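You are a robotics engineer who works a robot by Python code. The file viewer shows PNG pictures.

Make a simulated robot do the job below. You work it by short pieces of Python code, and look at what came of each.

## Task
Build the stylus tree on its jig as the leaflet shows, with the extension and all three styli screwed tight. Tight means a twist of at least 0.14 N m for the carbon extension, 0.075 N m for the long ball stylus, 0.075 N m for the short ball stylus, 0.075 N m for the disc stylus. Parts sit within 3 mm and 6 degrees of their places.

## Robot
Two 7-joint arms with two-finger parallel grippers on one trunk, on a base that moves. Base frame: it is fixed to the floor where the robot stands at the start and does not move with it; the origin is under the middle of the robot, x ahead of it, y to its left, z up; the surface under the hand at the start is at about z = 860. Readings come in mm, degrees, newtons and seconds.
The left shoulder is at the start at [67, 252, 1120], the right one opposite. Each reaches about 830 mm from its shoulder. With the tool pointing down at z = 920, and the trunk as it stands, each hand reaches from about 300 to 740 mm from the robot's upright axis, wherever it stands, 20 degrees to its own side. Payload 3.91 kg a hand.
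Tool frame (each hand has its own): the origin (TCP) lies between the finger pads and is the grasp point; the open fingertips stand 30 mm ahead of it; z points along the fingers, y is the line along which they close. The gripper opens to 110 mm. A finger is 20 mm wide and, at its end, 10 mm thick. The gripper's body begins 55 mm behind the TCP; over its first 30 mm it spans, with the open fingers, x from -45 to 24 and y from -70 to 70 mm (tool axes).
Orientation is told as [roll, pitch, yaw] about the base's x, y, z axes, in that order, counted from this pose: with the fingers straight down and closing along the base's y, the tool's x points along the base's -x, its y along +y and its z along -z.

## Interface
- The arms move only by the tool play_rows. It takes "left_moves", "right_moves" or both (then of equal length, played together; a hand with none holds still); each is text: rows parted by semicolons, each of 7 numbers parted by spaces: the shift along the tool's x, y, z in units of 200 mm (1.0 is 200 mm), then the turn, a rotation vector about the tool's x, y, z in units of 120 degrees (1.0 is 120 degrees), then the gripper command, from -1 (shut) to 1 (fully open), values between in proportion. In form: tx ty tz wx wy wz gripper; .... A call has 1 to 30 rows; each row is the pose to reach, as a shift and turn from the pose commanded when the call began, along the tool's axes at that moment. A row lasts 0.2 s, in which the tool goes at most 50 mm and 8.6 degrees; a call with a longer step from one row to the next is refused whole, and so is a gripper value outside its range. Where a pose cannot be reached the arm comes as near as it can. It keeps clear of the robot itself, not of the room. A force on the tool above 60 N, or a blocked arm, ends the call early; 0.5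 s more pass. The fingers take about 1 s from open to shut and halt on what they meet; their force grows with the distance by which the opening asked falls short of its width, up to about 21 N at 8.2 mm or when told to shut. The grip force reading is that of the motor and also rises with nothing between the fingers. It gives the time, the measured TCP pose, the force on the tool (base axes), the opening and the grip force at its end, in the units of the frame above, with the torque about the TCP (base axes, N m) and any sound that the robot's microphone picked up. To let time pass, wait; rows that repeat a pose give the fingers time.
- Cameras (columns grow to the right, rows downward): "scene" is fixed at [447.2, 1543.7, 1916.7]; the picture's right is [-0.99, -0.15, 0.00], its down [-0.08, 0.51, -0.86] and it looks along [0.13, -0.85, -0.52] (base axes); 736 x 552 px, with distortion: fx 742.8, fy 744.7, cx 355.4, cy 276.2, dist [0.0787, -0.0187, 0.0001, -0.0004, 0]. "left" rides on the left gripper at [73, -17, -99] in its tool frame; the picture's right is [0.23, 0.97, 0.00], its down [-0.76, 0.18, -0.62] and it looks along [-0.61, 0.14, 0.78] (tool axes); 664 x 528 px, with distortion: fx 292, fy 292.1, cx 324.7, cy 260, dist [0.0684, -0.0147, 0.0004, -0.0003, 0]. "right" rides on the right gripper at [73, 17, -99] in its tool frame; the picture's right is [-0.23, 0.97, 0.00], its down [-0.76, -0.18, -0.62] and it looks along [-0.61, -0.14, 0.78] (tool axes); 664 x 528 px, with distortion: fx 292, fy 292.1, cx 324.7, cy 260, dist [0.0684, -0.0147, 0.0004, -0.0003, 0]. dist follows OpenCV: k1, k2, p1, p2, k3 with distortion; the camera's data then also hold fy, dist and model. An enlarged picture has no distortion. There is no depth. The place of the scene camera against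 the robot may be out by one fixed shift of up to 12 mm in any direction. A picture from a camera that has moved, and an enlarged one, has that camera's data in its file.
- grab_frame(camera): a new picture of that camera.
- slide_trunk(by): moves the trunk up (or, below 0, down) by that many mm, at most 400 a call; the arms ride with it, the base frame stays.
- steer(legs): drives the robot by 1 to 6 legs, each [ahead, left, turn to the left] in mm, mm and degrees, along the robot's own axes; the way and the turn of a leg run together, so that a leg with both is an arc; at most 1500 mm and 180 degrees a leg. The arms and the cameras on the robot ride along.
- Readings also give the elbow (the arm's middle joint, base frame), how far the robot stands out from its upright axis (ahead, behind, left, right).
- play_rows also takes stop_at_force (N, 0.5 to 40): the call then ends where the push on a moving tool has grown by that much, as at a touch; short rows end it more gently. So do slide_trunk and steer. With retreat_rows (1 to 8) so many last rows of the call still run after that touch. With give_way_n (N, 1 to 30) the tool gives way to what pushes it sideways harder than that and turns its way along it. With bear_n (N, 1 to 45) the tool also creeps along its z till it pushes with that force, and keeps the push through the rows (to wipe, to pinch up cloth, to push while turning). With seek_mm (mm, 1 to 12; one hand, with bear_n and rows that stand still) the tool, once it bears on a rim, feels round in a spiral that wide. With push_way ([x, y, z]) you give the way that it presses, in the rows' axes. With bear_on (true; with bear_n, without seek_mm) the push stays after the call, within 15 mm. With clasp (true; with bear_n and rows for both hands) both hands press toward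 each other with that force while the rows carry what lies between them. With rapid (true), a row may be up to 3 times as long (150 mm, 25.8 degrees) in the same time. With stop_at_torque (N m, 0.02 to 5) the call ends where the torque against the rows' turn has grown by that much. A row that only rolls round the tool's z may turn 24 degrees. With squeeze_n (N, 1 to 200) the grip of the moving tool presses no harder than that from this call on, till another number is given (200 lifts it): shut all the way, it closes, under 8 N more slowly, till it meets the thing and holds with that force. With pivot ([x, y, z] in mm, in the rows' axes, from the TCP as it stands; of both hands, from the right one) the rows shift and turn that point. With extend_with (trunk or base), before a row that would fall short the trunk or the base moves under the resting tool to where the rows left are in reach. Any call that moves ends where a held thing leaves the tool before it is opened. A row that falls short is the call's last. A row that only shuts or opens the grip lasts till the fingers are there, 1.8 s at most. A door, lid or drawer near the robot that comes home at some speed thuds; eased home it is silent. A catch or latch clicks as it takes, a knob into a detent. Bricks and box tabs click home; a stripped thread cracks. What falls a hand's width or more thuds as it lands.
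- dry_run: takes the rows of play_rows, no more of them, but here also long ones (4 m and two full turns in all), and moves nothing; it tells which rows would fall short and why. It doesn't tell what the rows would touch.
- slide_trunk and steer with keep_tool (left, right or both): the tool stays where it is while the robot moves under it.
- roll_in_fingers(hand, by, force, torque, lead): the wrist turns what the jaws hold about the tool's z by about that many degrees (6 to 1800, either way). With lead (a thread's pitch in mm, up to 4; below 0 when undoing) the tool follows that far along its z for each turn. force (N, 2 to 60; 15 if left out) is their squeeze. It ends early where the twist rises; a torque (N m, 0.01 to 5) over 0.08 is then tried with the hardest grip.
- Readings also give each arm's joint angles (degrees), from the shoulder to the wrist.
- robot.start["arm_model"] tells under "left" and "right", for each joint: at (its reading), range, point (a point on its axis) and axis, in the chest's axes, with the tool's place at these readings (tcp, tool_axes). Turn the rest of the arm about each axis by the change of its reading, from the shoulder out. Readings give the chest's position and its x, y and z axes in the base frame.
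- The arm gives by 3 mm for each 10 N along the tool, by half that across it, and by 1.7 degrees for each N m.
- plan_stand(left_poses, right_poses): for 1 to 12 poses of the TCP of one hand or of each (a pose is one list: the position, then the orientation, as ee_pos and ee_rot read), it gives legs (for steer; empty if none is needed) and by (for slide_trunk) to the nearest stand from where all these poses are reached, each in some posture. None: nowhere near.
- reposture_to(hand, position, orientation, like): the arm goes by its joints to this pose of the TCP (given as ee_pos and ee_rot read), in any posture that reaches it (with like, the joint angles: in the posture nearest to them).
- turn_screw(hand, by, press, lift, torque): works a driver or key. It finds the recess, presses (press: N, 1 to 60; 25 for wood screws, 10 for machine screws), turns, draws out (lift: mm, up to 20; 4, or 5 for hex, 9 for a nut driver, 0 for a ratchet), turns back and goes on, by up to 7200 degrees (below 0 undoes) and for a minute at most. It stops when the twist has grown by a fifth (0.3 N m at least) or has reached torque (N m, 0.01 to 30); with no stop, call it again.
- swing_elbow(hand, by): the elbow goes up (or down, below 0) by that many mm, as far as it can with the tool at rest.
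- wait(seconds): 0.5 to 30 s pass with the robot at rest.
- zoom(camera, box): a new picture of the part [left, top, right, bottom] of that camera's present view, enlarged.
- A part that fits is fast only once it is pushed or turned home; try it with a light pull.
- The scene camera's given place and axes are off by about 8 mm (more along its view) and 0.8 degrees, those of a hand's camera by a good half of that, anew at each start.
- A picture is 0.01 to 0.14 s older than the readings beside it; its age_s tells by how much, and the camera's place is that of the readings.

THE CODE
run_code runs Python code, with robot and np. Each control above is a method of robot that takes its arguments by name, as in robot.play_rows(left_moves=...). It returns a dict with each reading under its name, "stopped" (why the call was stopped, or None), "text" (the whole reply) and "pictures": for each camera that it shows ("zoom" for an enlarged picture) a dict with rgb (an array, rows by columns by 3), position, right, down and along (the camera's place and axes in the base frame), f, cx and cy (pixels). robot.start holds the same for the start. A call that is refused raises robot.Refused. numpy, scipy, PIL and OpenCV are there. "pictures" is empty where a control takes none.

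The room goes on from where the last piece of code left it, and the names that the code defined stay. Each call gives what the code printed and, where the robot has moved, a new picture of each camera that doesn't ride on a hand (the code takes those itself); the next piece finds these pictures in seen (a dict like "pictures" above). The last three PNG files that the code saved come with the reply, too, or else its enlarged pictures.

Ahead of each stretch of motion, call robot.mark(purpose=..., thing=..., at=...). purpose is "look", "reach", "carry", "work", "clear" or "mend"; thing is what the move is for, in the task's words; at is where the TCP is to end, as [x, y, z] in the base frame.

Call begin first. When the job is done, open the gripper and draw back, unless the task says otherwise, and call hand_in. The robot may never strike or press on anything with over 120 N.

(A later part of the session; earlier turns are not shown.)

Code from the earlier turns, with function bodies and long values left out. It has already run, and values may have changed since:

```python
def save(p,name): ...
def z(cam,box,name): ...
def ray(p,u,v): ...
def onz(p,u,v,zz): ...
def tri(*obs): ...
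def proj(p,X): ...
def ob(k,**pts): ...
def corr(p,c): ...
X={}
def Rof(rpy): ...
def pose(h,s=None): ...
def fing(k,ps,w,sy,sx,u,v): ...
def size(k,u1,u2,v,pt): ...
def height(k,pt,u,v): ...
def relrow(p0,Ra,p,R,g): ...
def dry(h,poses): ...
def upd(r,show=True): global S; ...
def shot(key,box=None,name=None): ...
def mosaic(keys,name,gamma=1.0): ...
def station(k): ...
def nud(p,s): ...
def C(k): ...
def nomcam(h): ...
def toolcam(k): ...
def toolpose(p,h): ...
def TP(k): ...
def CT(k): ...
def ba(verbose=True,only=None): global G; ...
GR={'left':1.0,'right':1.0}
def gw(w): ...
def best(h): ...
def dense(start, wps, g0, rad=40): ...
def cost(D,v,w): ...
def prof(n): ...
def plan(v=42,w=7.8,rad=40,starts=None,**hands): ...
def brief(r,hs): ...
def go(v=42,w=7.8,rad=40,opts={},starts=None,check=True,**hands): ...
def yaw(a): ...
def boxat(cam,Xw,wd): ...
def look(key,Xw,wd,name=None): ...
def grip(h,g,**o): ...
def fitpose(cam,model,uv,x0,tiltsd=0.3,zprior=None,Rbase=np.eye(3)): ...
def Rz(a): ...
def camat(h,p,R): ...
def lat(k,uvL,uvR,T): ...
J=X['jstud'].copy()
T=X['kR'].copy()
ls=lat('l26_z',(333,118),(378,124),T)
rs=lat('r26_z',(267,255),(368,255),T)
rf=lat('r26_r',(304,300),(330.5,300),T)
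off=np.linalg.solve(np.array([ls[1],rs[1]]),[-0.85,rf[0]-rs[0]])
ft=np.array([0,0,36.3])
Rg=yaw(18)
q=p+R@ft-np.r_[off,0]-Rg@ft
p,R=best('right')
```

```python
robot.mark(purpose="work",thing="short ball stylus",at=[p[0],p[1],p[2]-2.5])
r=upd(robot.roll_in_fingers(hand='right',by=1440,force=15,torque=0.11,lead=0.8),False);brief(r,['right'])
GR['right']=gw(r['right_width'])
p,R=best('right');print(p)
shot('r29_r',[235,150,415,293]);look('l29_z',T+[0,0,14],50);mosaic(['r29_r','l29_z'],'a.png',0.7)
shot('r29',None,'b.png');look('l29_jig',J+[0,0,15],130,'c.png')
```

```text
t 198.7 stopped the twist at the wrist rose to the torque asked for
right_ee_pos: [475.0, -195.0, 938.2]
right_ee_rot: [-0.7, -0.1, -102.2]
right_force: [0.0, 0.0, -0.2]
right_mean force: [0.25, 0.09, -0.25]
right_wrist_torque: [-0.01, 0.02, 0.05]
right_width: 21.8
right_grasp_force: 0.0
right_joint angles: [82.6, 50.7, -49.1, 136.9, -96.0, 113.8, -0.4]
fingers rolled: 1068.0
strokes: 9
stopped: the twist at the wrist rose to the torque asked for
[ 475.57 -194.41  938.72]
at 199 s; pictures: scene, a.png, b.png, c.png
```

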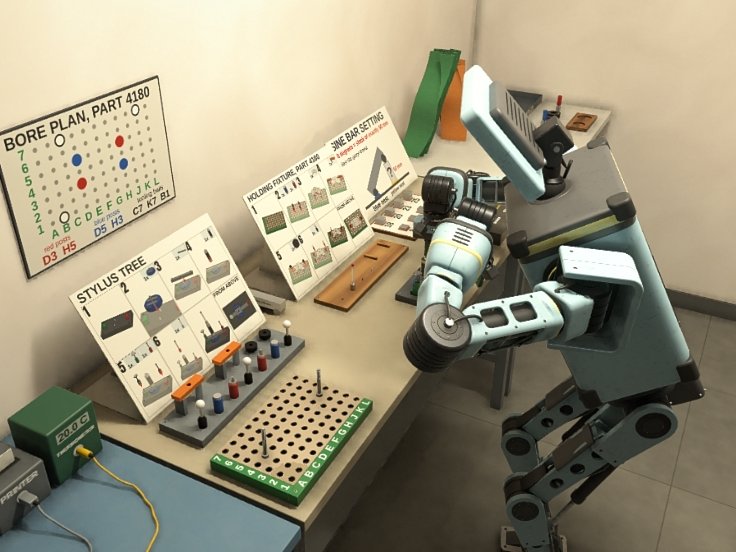

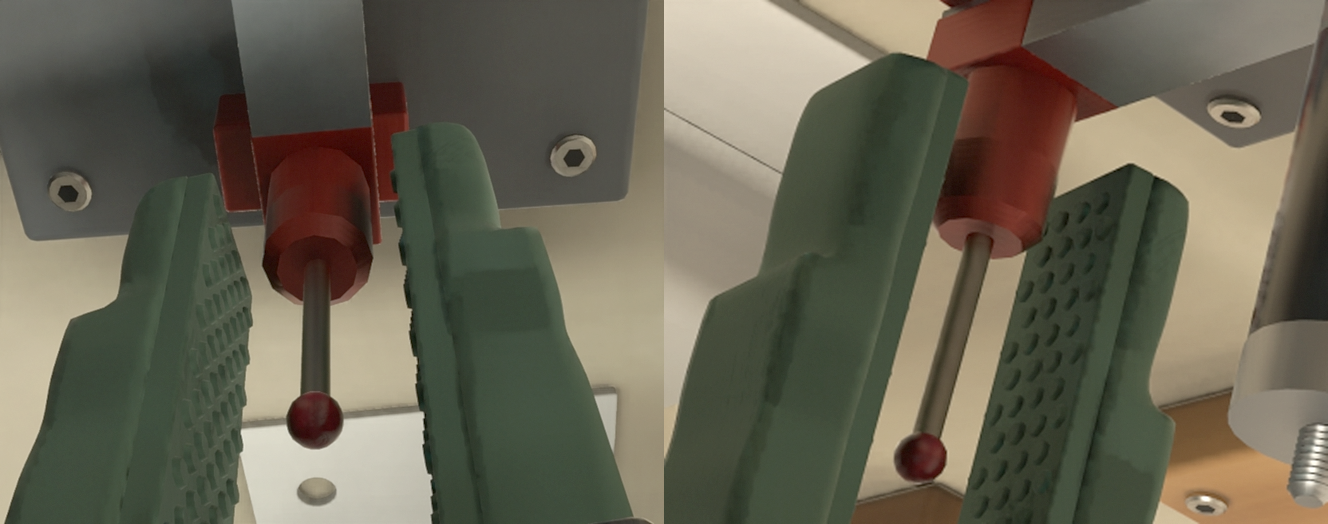

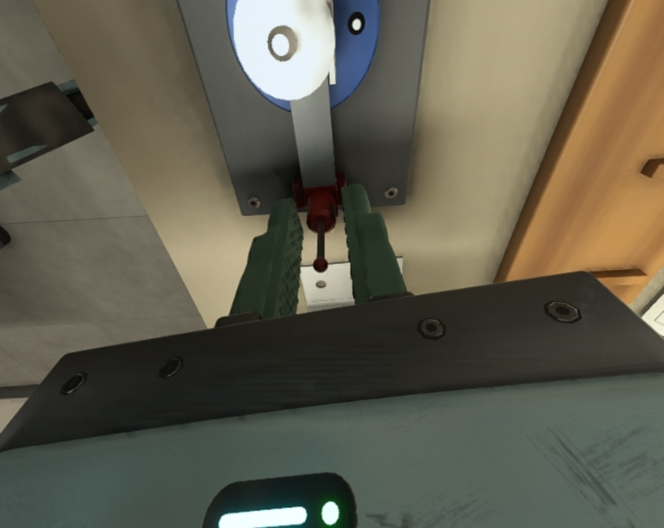

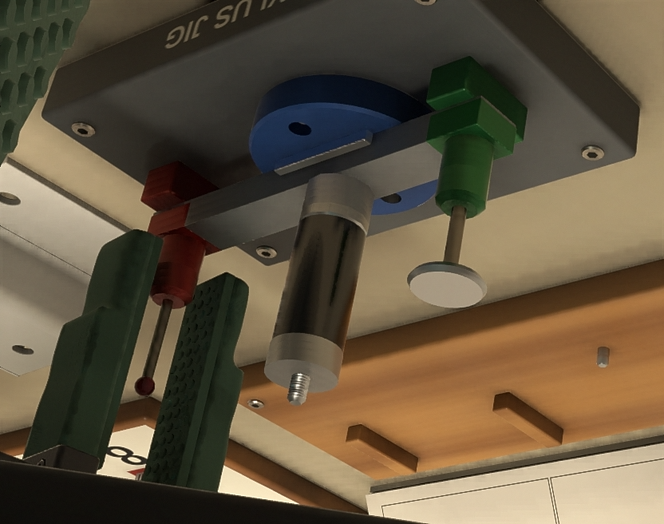

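```python
Lk=X['lball'].copy()
p,R=best('right')
robot.mark(purpose="reach",thing="long ball stylus",at=[Lk[0],Lk[1],911])
go(rad=[8,32,35],right=[([p[0],p[1],960],R,gw(30)),([p[0],p[1],1032],yaw(-100),gw(30)),([Lk[0],Lk[1],1034],yaw(-41),gw(30)),([Lk[0],Lk[1],938],yaw(-40),gw(30))])
p,R=best('right');print(p,R.T@(Lk-p))
shot('r30',None,'a.png');look('r30_l',Lk+[0,0,-30],180,'b.png');look('l30_jig',J+[0,0,15],130,'c.png')
```

```text
t 201.8 stopped None
right_ee_pos: [681.2, -99.9, 937.8]
right_ee_rot: [0.0, -0.1, -40.0]
right_force: [1.1, 1.0, 0.1]
right_wrist_torque: [-0.02, -0.01, 0.02]
right_width: 29.7
right_grasp_force: 0.0
right_joint angles: [114.4, 27.1, -85.2, 86.0, -93.2, 93.2, -81.2]
right joints allow a turn about the tool's z of: [250.0, -90.0]
[681.78 -99.26 937.42] [  1.04   0.01 -11.42]
at 202 s; pictures: scene, a.png, b.png, c.png
```

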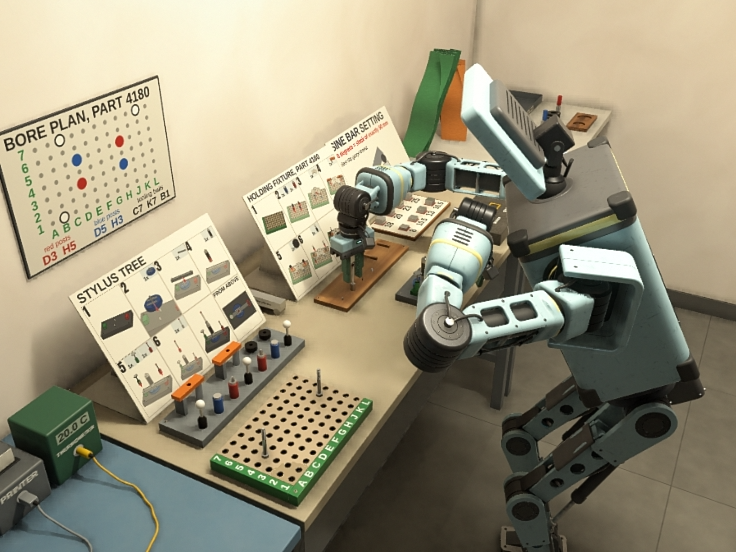

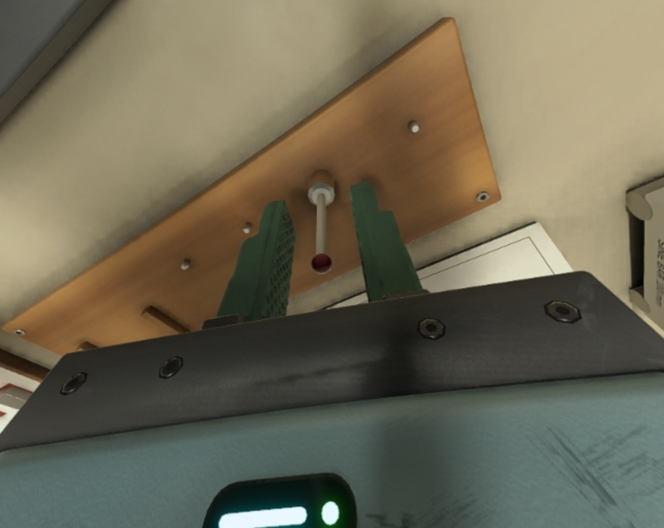

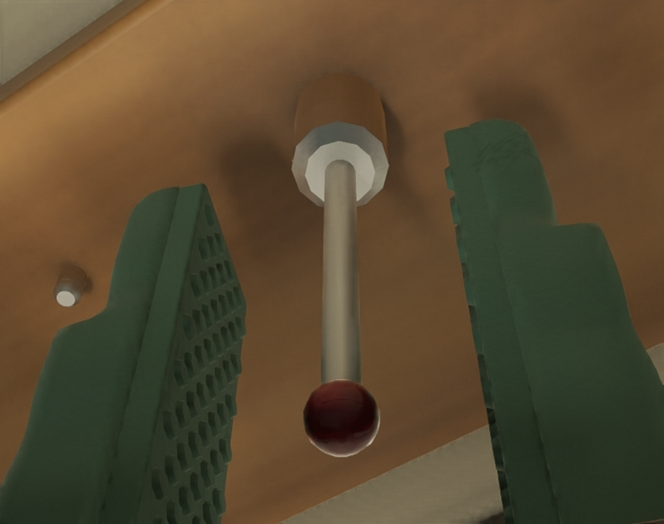

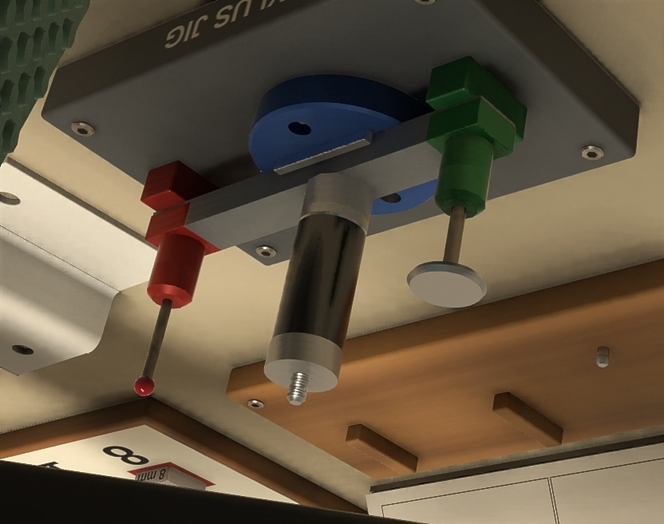

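```python
ob('r30_l',lball=(342,418));ob('r30',peg=(184,266.5),trs=(482.5,197))
ba(only=['lball','lsh'])
Lk=X['lball'].copy();p,R=best('right');print(R.T@(Lk-p))
go(v=12,rad=4,right=[([Lk[0],Lk[1],929],yaw(-40),GR['right']),([Lk[0],Lk[1],910.5],yaw(-40),gw(25))])
p,R=best('right');dt=R.T@(Lk-p);print(p,dt)
shot('r31_l',[235,165,415,308])
assert np.linalg.norm(dt[:2])<1.6
r=grip('right',-1)
assert 11<r['right_width']<15
shot('r32_l',[235,165,415,308]);mosaic(['r31_l','r32_l'],'a.png',0.7)
p,R=best('right');T=X['kT'].copy();Rg=yaw(22);pg=T-Rg@[0.3,-0.1,0]
robot.mark(purpose="carry",thing="long ball stylus",at=[pg[0],pg[1],1001])
go(v=34,rad=[50,22],right=[([p[0],p[1],1040],R,-1),([pg[0],pg[1],1048],Rg,-1),([pg[0],pg[1],1020],Rg,-1)])
p,R=best('right');print(p)
shot('r33_l',[235,165,415,308]);look('l33_z',T+[0,0,5],50);mosaic(['r33_l','l33_z'],'b.png',0.7)
shot('r33_z',[290,165,350,213]);look('s33_z',T+[0,0,5],36);mosaic(['r33_z','s33_z'],'c.png',0.8)
```

```text
lball [681.08 -98.61 948.98] [0.22 0.22 0.61]
lsh [681.14 -98.55 893.66] [0.28 0.27 0.67]
s [ 2.26  2.55 12.45  0.04  0.74  0.47] [3.   3.06 2.46 0.09 0.09 0.07]
l [-2.5  -2.04 -2.64  0.17  0.2   0.04] [0.17 0.34 0.56 0.05 0.04 0.03]
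r [-0.54  3.04  3.99  0.01  0.84 -0.04] [0.13 0.34 0.55 0.05 0.04 0.03]
G [ 23.75 -64.63  45.39  24.93   9.63   0.57  29.51] cost 85.41140005268483 688 bad [('r9', 'scFR', array([-0.05,  0.81])), ('s_tray', 'bc3', array([-0.17,  0.71]))]
[  0.49  -0.01 -11.7 ]
t 203.3 stopped None
right_ee_pos: [679.1, -98.4, 911.4]
right_ee_rot: [0.3, 0.3, -39.9]
right_force: [0.2, 0.1, 1.1]
right_wrist_torque: [0.02, -0.01, -0.03]
right_width: 23.8
right_grasp_force: 0.0
right_joint angles: [112.0, 27.3, -86.1, 86.0, -94.9, 90.7, -81.3]
right joints allow a turn about the tool's z of: [250.0, -90.0]
[679.7  -98.34 911.77] [ -1.03   0.85 -37.21]
t 204.1 stopped None
right_ee_pos: [679.0, -98.4, 911.4]
right_ee_rot: [0.3, 0.3, -39.9]
right_force: [-0.3, 0.3, -0.6]
right_mean force: [-0.14, 0.19, -0.14]
right_wrist_torque: [-0.02, 0.0, -0.01]
right_width: 12.7
right_grasp_force: 20.9
right_joint angles: [112.0, 27.3, -86.1, 86.0, -94.9, 90.7, -81.3]
right joints allow a turn about the tool's z of: [250.0, -90.0]
t 207.4 stopped None
right_ee_pos: [497.9, -132.2, 1019.8]
right_ee_rot: [-0.2, 0.4, 22.3]
right_force: [-0.2, -0.4, -0.7]
right_wrist_torque: [0.01, 0.03, 0.0]
right_width: 12.7
right_grasp_force: 20.3
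right_joint angles: [123.6, 43.9, -79.4, 127.7, -77.4, 99.2, -116.8]
right joints allow a turn about the tool's z of: [290.0, -50.0]
[ 498.06 -131.52 1019.93]
at 207 s; pictures: scene, a.png, b.png, c.png
```

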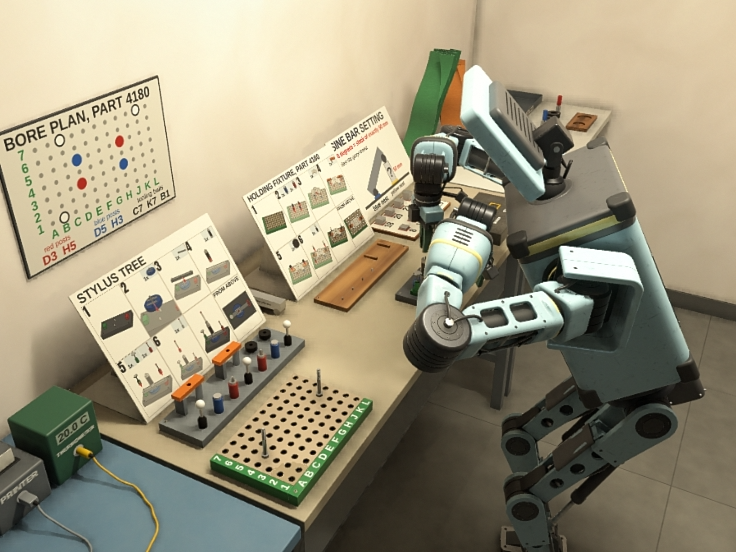

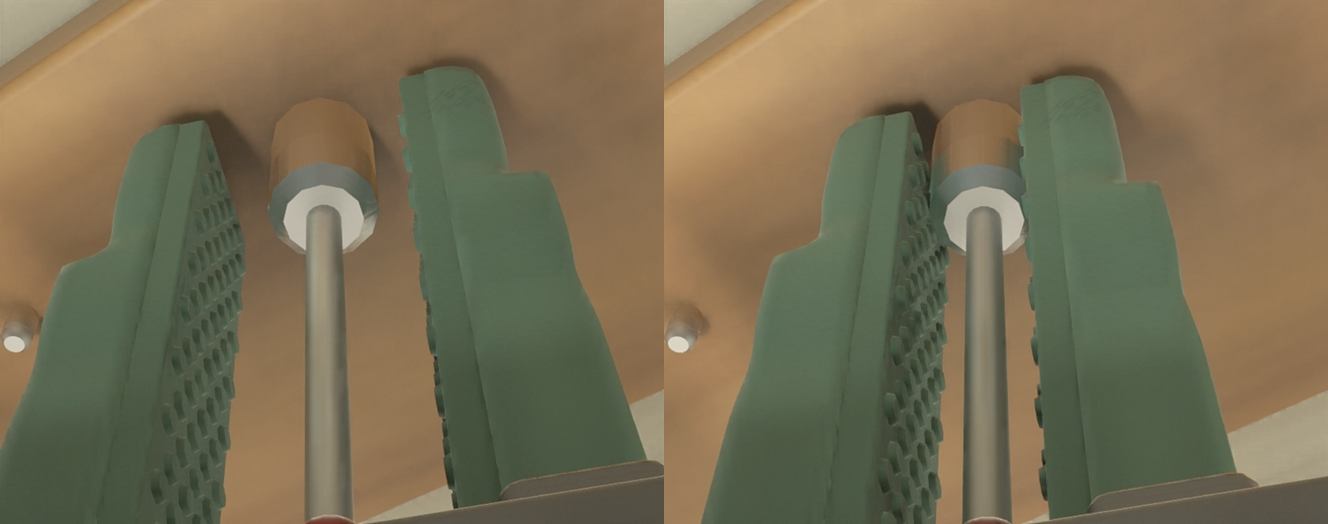

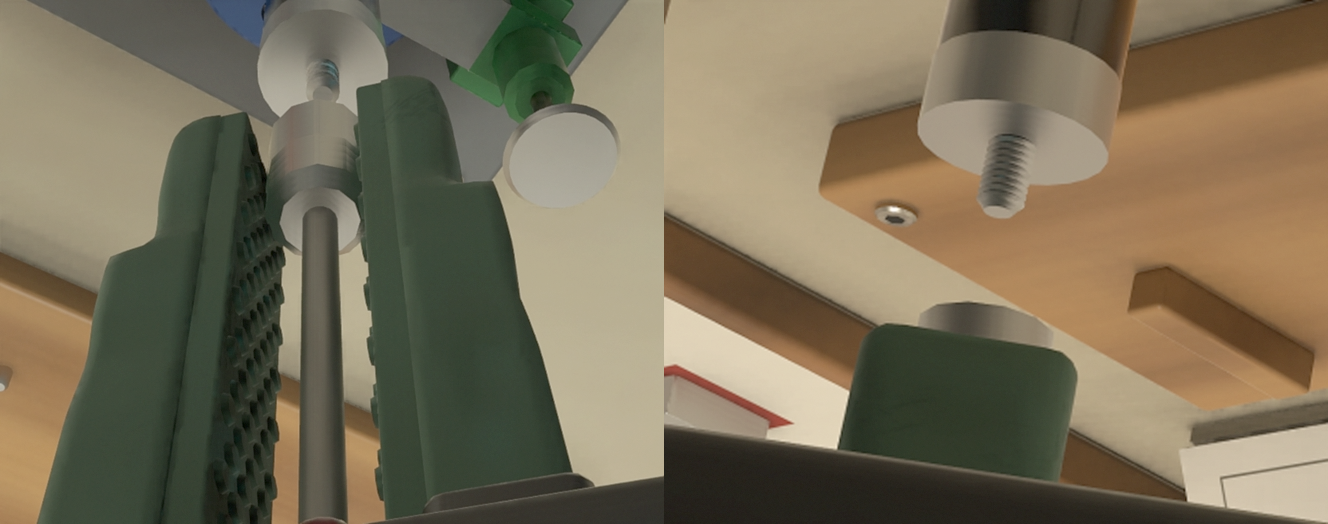

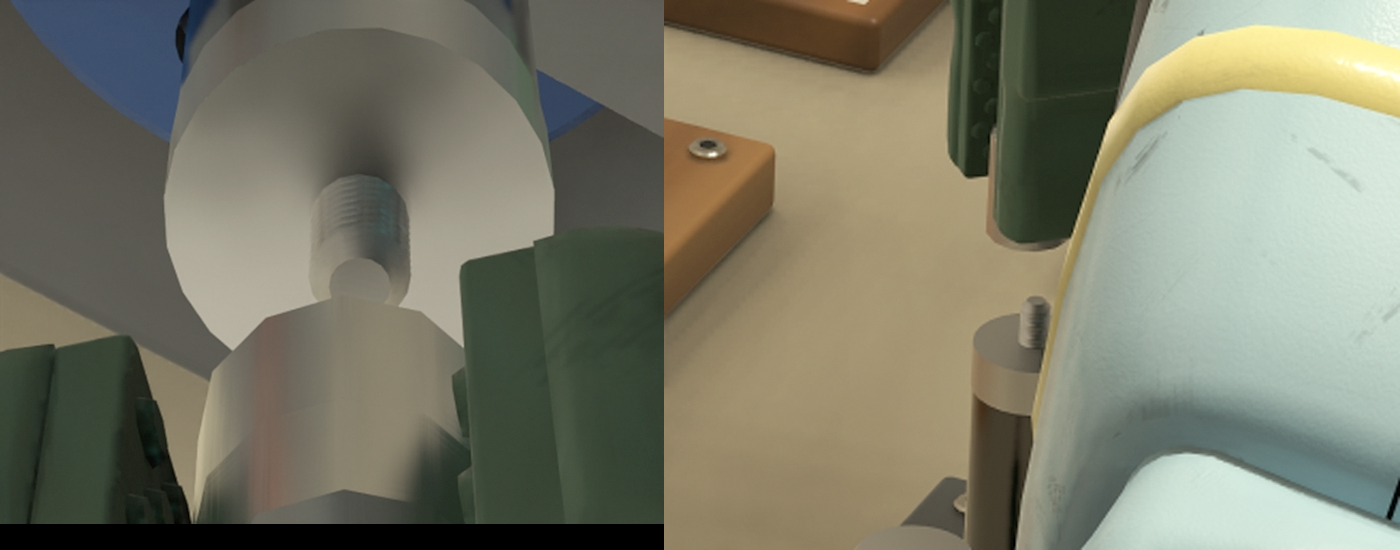

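```python
ls=lat('l33_z',(319,165),(366,170),T);lf=lat('l33_z',(256,318),(388,340),T)
rs=lat('r33_z',(310,270),(411,270),T);rf=lat('r33_l',(303,225),(337,225),T)
print(ls,lf,rs,rf)
off=np.linalg.solve(np.array([ls[1],rs[1]]),[lf[0]-ls[0],rf[0]-rs[0]]);print('off',off)
assert np.linalg.norm(off)<2.5
p,R=best('right');ft=np.array([0,0,37.8]);Rg=yaw(22)
q=p+R@ft-np.r_[off,0]-Rg@ft
go(v=4,rad=2,right=[([q[0],q[1],1014],Rg,-1),([q[0],q[1],1001.7],Rg,-1)],opts=dict(stop_at_force=7))
p,R=best('right');print(q,p,'foot',p+R@ft)
shot('r34_l',[235,165,415,308]);look('l34_z',T+[0,0,5],50);mosaic(['r34_l','l34_z'],'a.png',0.7)
look('l34_jig',J+[0,0,15],130);mosaic(['l30_jig','l34_jig'],'b.png',0.7)
```

```text
(-1.12, array([0.93, 0.37]), 4.85) (0.3, array([0.93, 0.37]), 13.47) (1.62, array([-0.14,  0.99]), 5.05) (1.19, array([-0.14,  0.99]), 4.14)
off [ 1.61 -0.2 ]
t 209.3 stopped None
right_ee_pos: [497.7, -131.8, 1001.7]
right_ee_rot: [-0.3, 0.2, 21.8]
right_force: [-1.2, -0.7, 0.0]
right_wrist_torque: [-0.01, 0.04, 0.03]
right_width: 12.7
right_grasp_force: 20.5
right_joint angles: [121.5, 44.3, -80.6, 129.0, -80.4, 97.8, -116.0]
right joints allow a turn about the tool's z of: [290.0, -50.0]
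[ 496.23 -131.52 1019.93] [ 497.61 -131.84 1001.35] foot [ 497.6  -132.04  963.55]
at 209 s; pictures: scene, a.png, b.png
```

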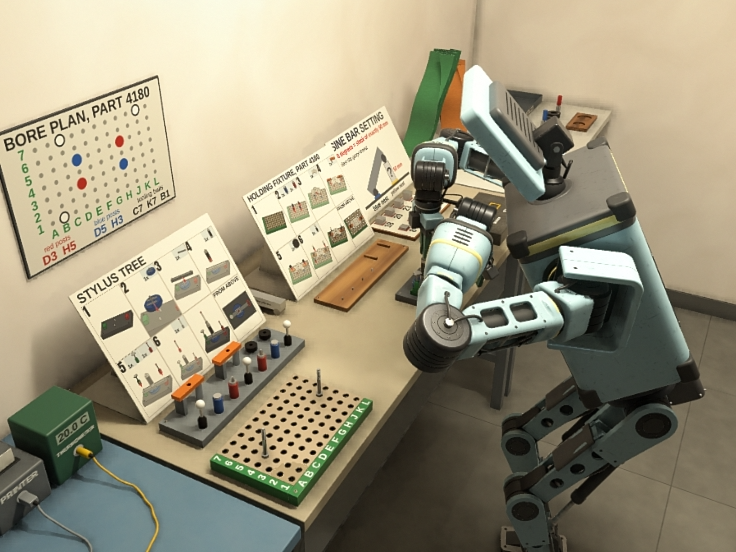

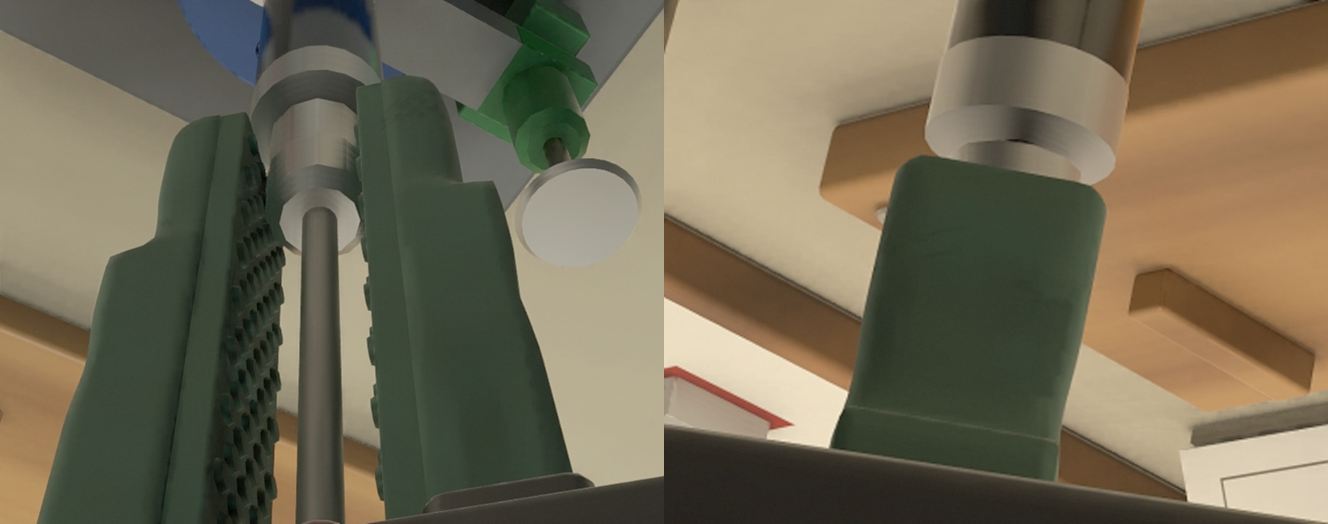

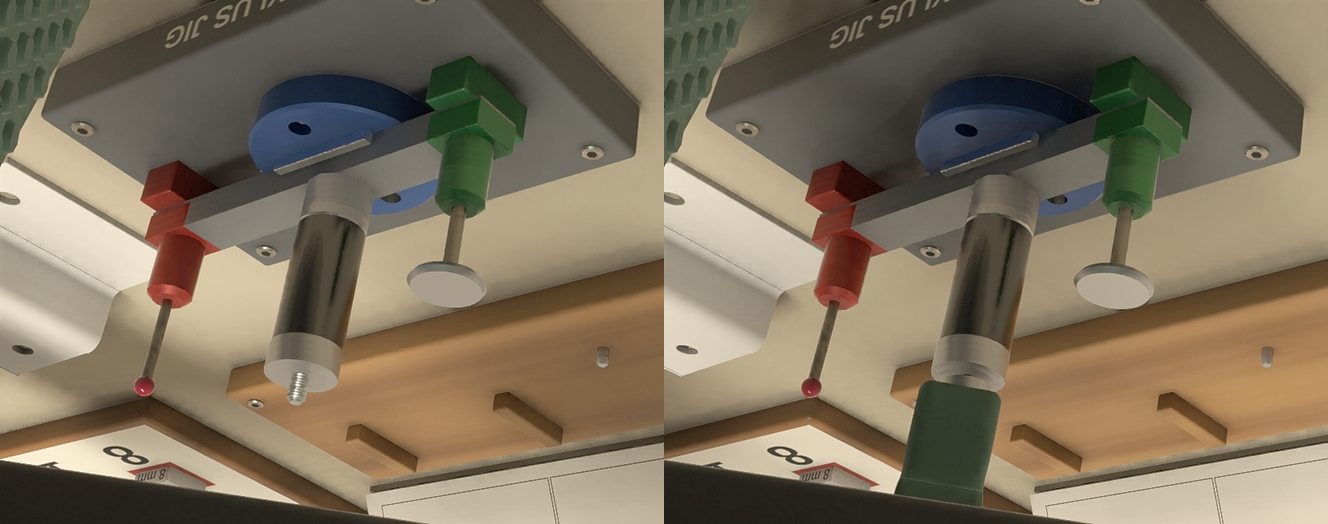

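```python
robot.mark(purpose="work",thing="long ball stylus",at=[p[0],p[1],p[2]-2.4])
r=upd(robot.roll_in_fingers(hand='right',by=1440,force=15,torque=0.11,lead=0.8),False);brief(r,['right'])
GR['right']=gw(r['right_width'])
p,R=best('right');print(p)
shot('r35_l',[235,165,415,308]);look('l35_z',T+[0,0,5],50);mosaic(['r35_l','l35_z'],'a.png',0.7)
shot('r35',None,'b.png');look('l35_jig',J+[0,0,15],130);shot('r35_g',[220,10,440,185]);mosaic(['l35_jig','r35_g'],'c.png',0.8)
```

```text
t 260.1 stopped the twist at the wrist rose to the torque asked for
right_ee_pos: [499.3, -131.9, 1000.5]
right_ee_rot: [0.2, 0.5, -109.0]
right_force: [0.4, 0.3, -0.1]
right_mean force: [-0.26, -0.19, -0.08]
right_wrist_torque: [-0.02, 0.02, 0.01]
right_width: 21.6
right_grasp_force: 0.0
right_joint angles: [99.1, 37.9, -55.6, 129.2, -87.8, 116.2, 16.5]
fingers rolled: 1069.0
strokes: 9
stopped: the twist at the wrist rose to the torque asked for
[ 499.38 -131.29  999.7 ]
at 260 s; pictures: scene, a.png, b.png, c.png
```

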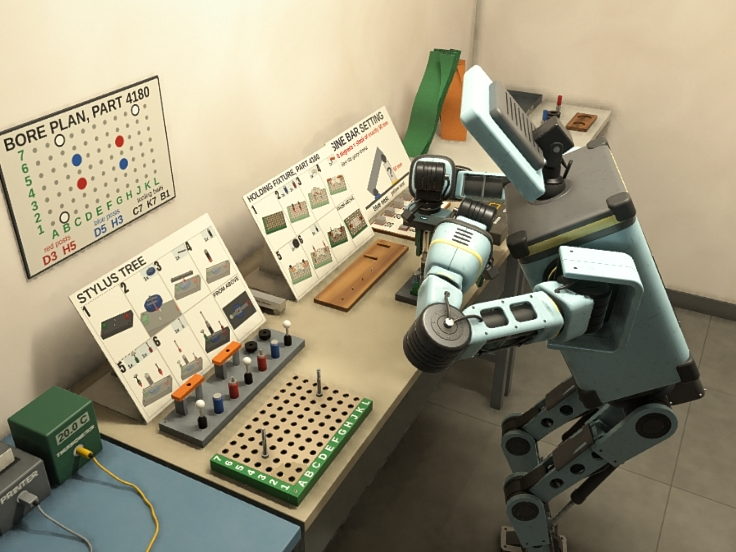

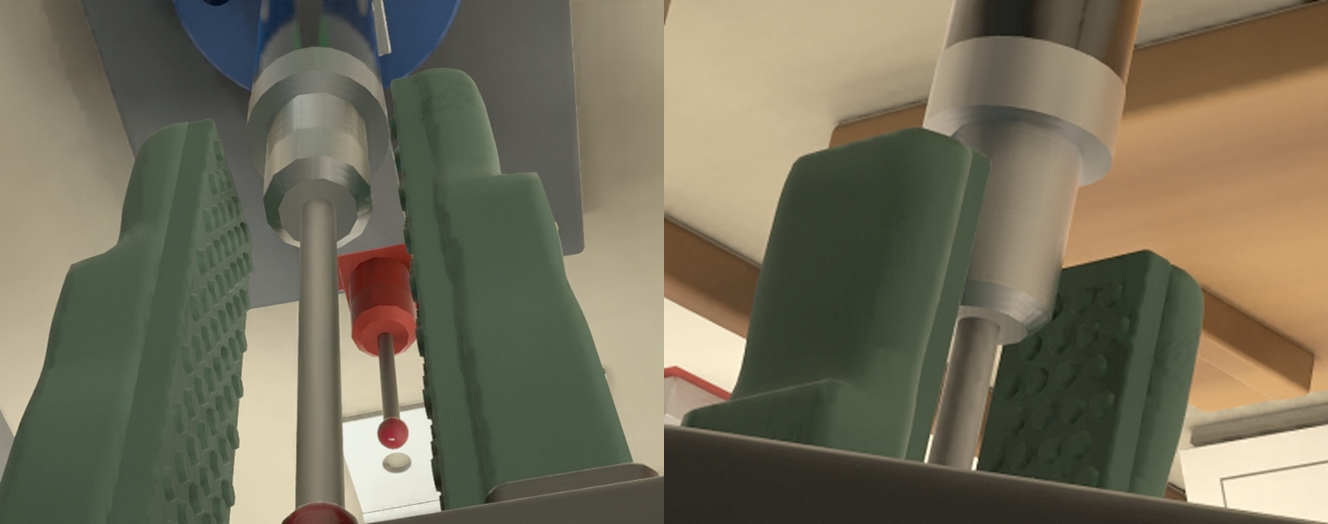

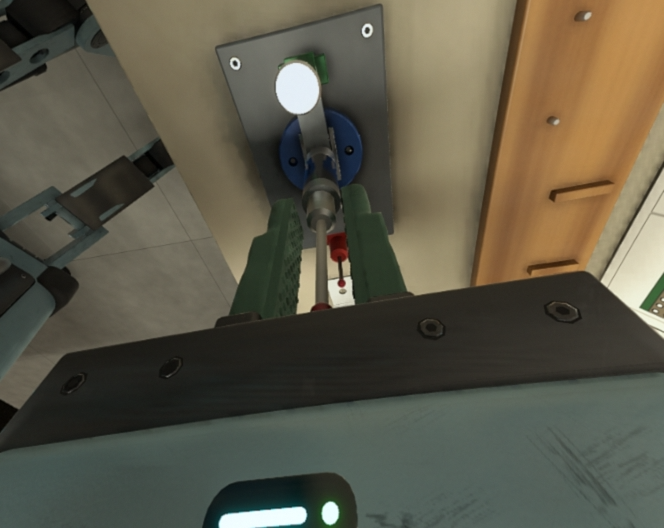

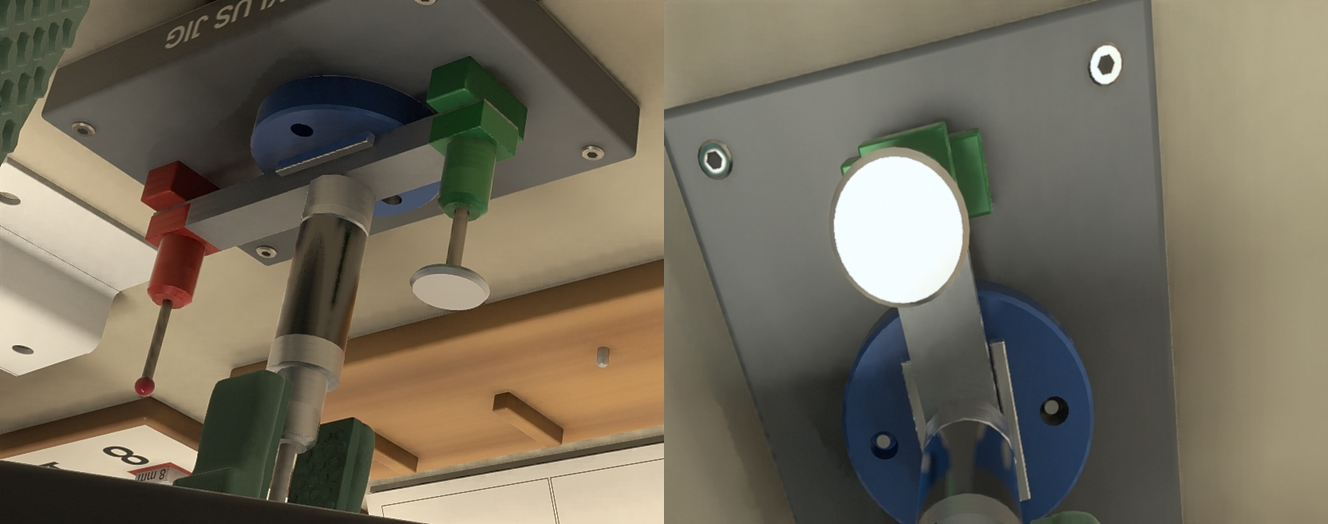

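```python
ob('r35_g',scNG=(50,160),scFG=(442,65),pinN=(219.3,441),pinF=(388.3,407.3),fD=(235.5,231),fhN=(220.5,446),fhF=(390.5,411))
ob('r35_l',fR=(393,433))
ob('l35_jig',scFG=(592.5,154),scNR=(83,130.5),scFR=(266.3,253),fR=(144.3,386),fD=(450.3,291.5),fhN=(301.3,130))
ba(only=['fD','fR','fhN','pinN','pinF'])
jc=(X['pinN']+X['pinF'])/2;nn=X['pinF']-X['pinN'];nn/=np.linalg.norm(nn);tt=np.cross([0,0,1],nn)
for k in('fD','fR','fhN'): print(k,round((X[k]-jc)@nn,2),round((X[k]-jc)@tt,2),round(X[k][2]-jc[2],2))
print('plate top at first',X['jhN'][2]-jc[2],'heights on tray: disc',X['disc'][2]-X['barhole'][2]+10,'ball',X['rball'][2]-X['barhole'][2]+10)
p,R=best('right')
m,_=plan(v=25,rad=[10,30],right=[([p[0],p[1],1020],R,gw(60)),([p[0]+2,p[1],1105],R,1),([560,-290,1125],yaw(-80),1)]);print(robot.dry_run(**m)['text'])
```

```text
fD [515.03 -85.89 946.82] [0.25 0.27 0.69]
fR [ 475.48 -195.05  950.93] [0.31 0.57 0.75]
fhN [ 479.67 -125.01  891.84] [0.28 0.33 0.73]
pinF [ 516.82 -138.65  888.98] [0.21 0.23 0.61]
pinN [ 479.29 -124.64  888.98] [0.21 0.21 0.6 ]
s [ 2.3   2.74 12.82  0.05  0.73  0.47] [3.   3.05 2.44 0.09 0.09 0.06]
l [-2.5  -2.   -2.56  0.18  0.21  0.04] [0.17 0.34 0.55 0.05 0.04 0.03]
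r [-0.55  3.06  4.07  0.01  0.84 -0.04] [0.13 0.34 0.54 0.05 0.04 0.03]
G [ 23.74 -64.62  45.34  24.9    9.62   0.53  29.47] cost 87.61227724507677 726 bad [('r9', 'scFR', array([-0.05,  0.81])), ('s_tray', 'bc3', array([-0.17,  0.7 ]))]
fD -0.11 48.8 57.85
fR 1.03 -67.3 61.96
fhN -19.55 -0.21 2.86
plate top at first 2.915932499435371 heights on tray: disc 45.14643313671854 ball 49.271567944953404
every row is in reach
at 260 s; pictures: scene
```

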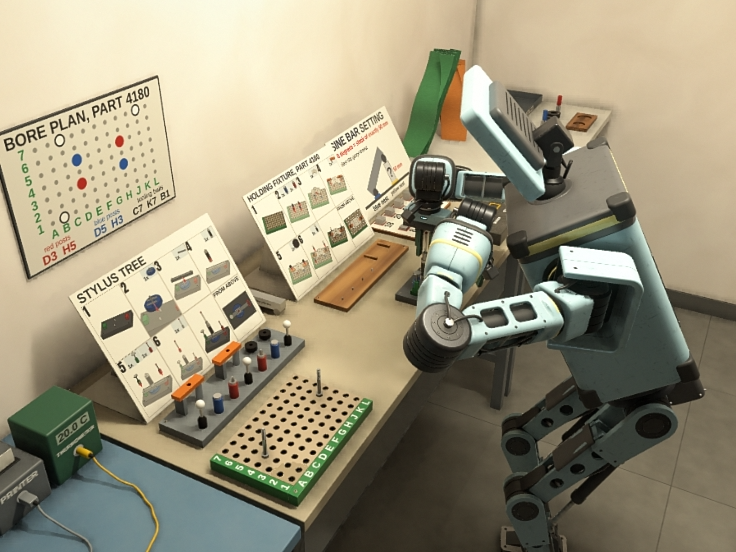

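```python
p,R=best('right')
robot.mark(purpose="clear",thing="long ball stylus",at=[530,-270,1120])
go(v=28,rad=[10,28],right=[([p[0],p[1],1020],R,gw(55)),([p[0],p[1],1112],R,1),([530,-270,1120],R,1)])
look('l36_jig',J+[0,0,15],130);mosaic(['l35_jig','l36_jig'],'a.png',0.8);look('s36',J+[0,0,55],110,'b.png')
```

```text
t 263.1 stopped None
right_ee_pos: [529.0, -272.0, 1120.0]
right_ee_rot: [0.3, 0.5, -108.9]
right_force: [0.4, 1.0, 0.5]
right_wrist_torque: [-0.02, 0.0, 0.0]
right_width: 109.9
right_grasp_force: 0.0
right_joint angles: [137.8, 62.0, -79.5, 115.8, -68.4, 110.0, -12.4]
right joints allow a turn about the tool's z of: [190.0, -160.0]
at 263 s; pictures: scene, a.png, b.png
```

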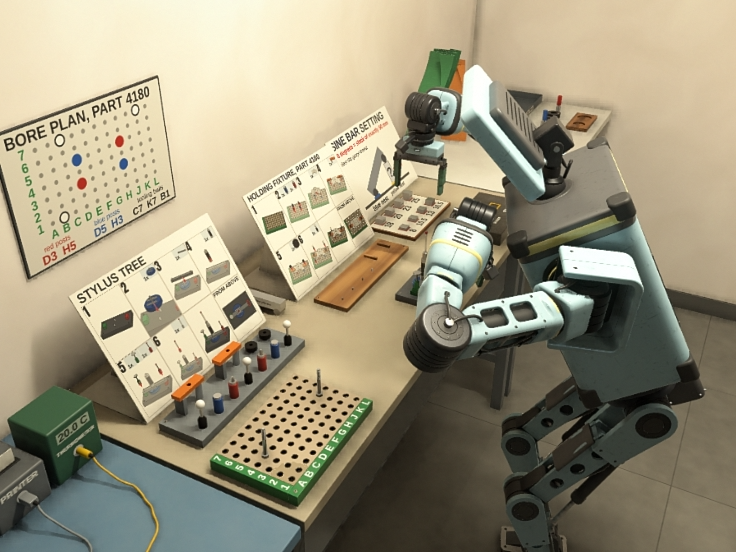

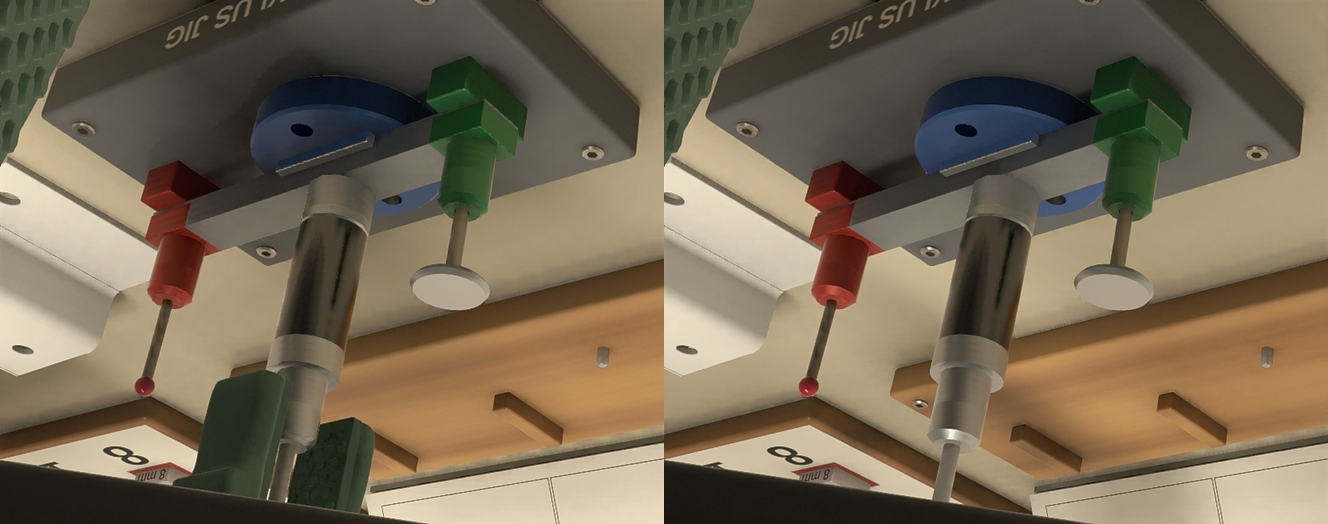

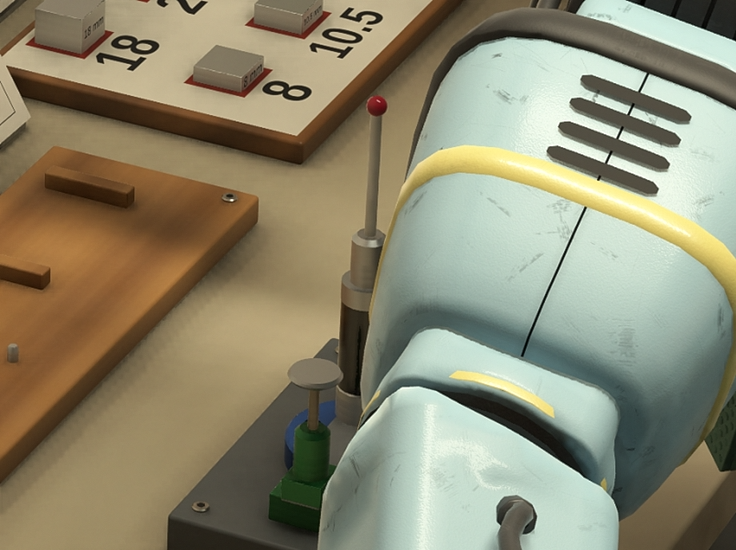

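Request:
hand_in()

```text
Handed in.
```

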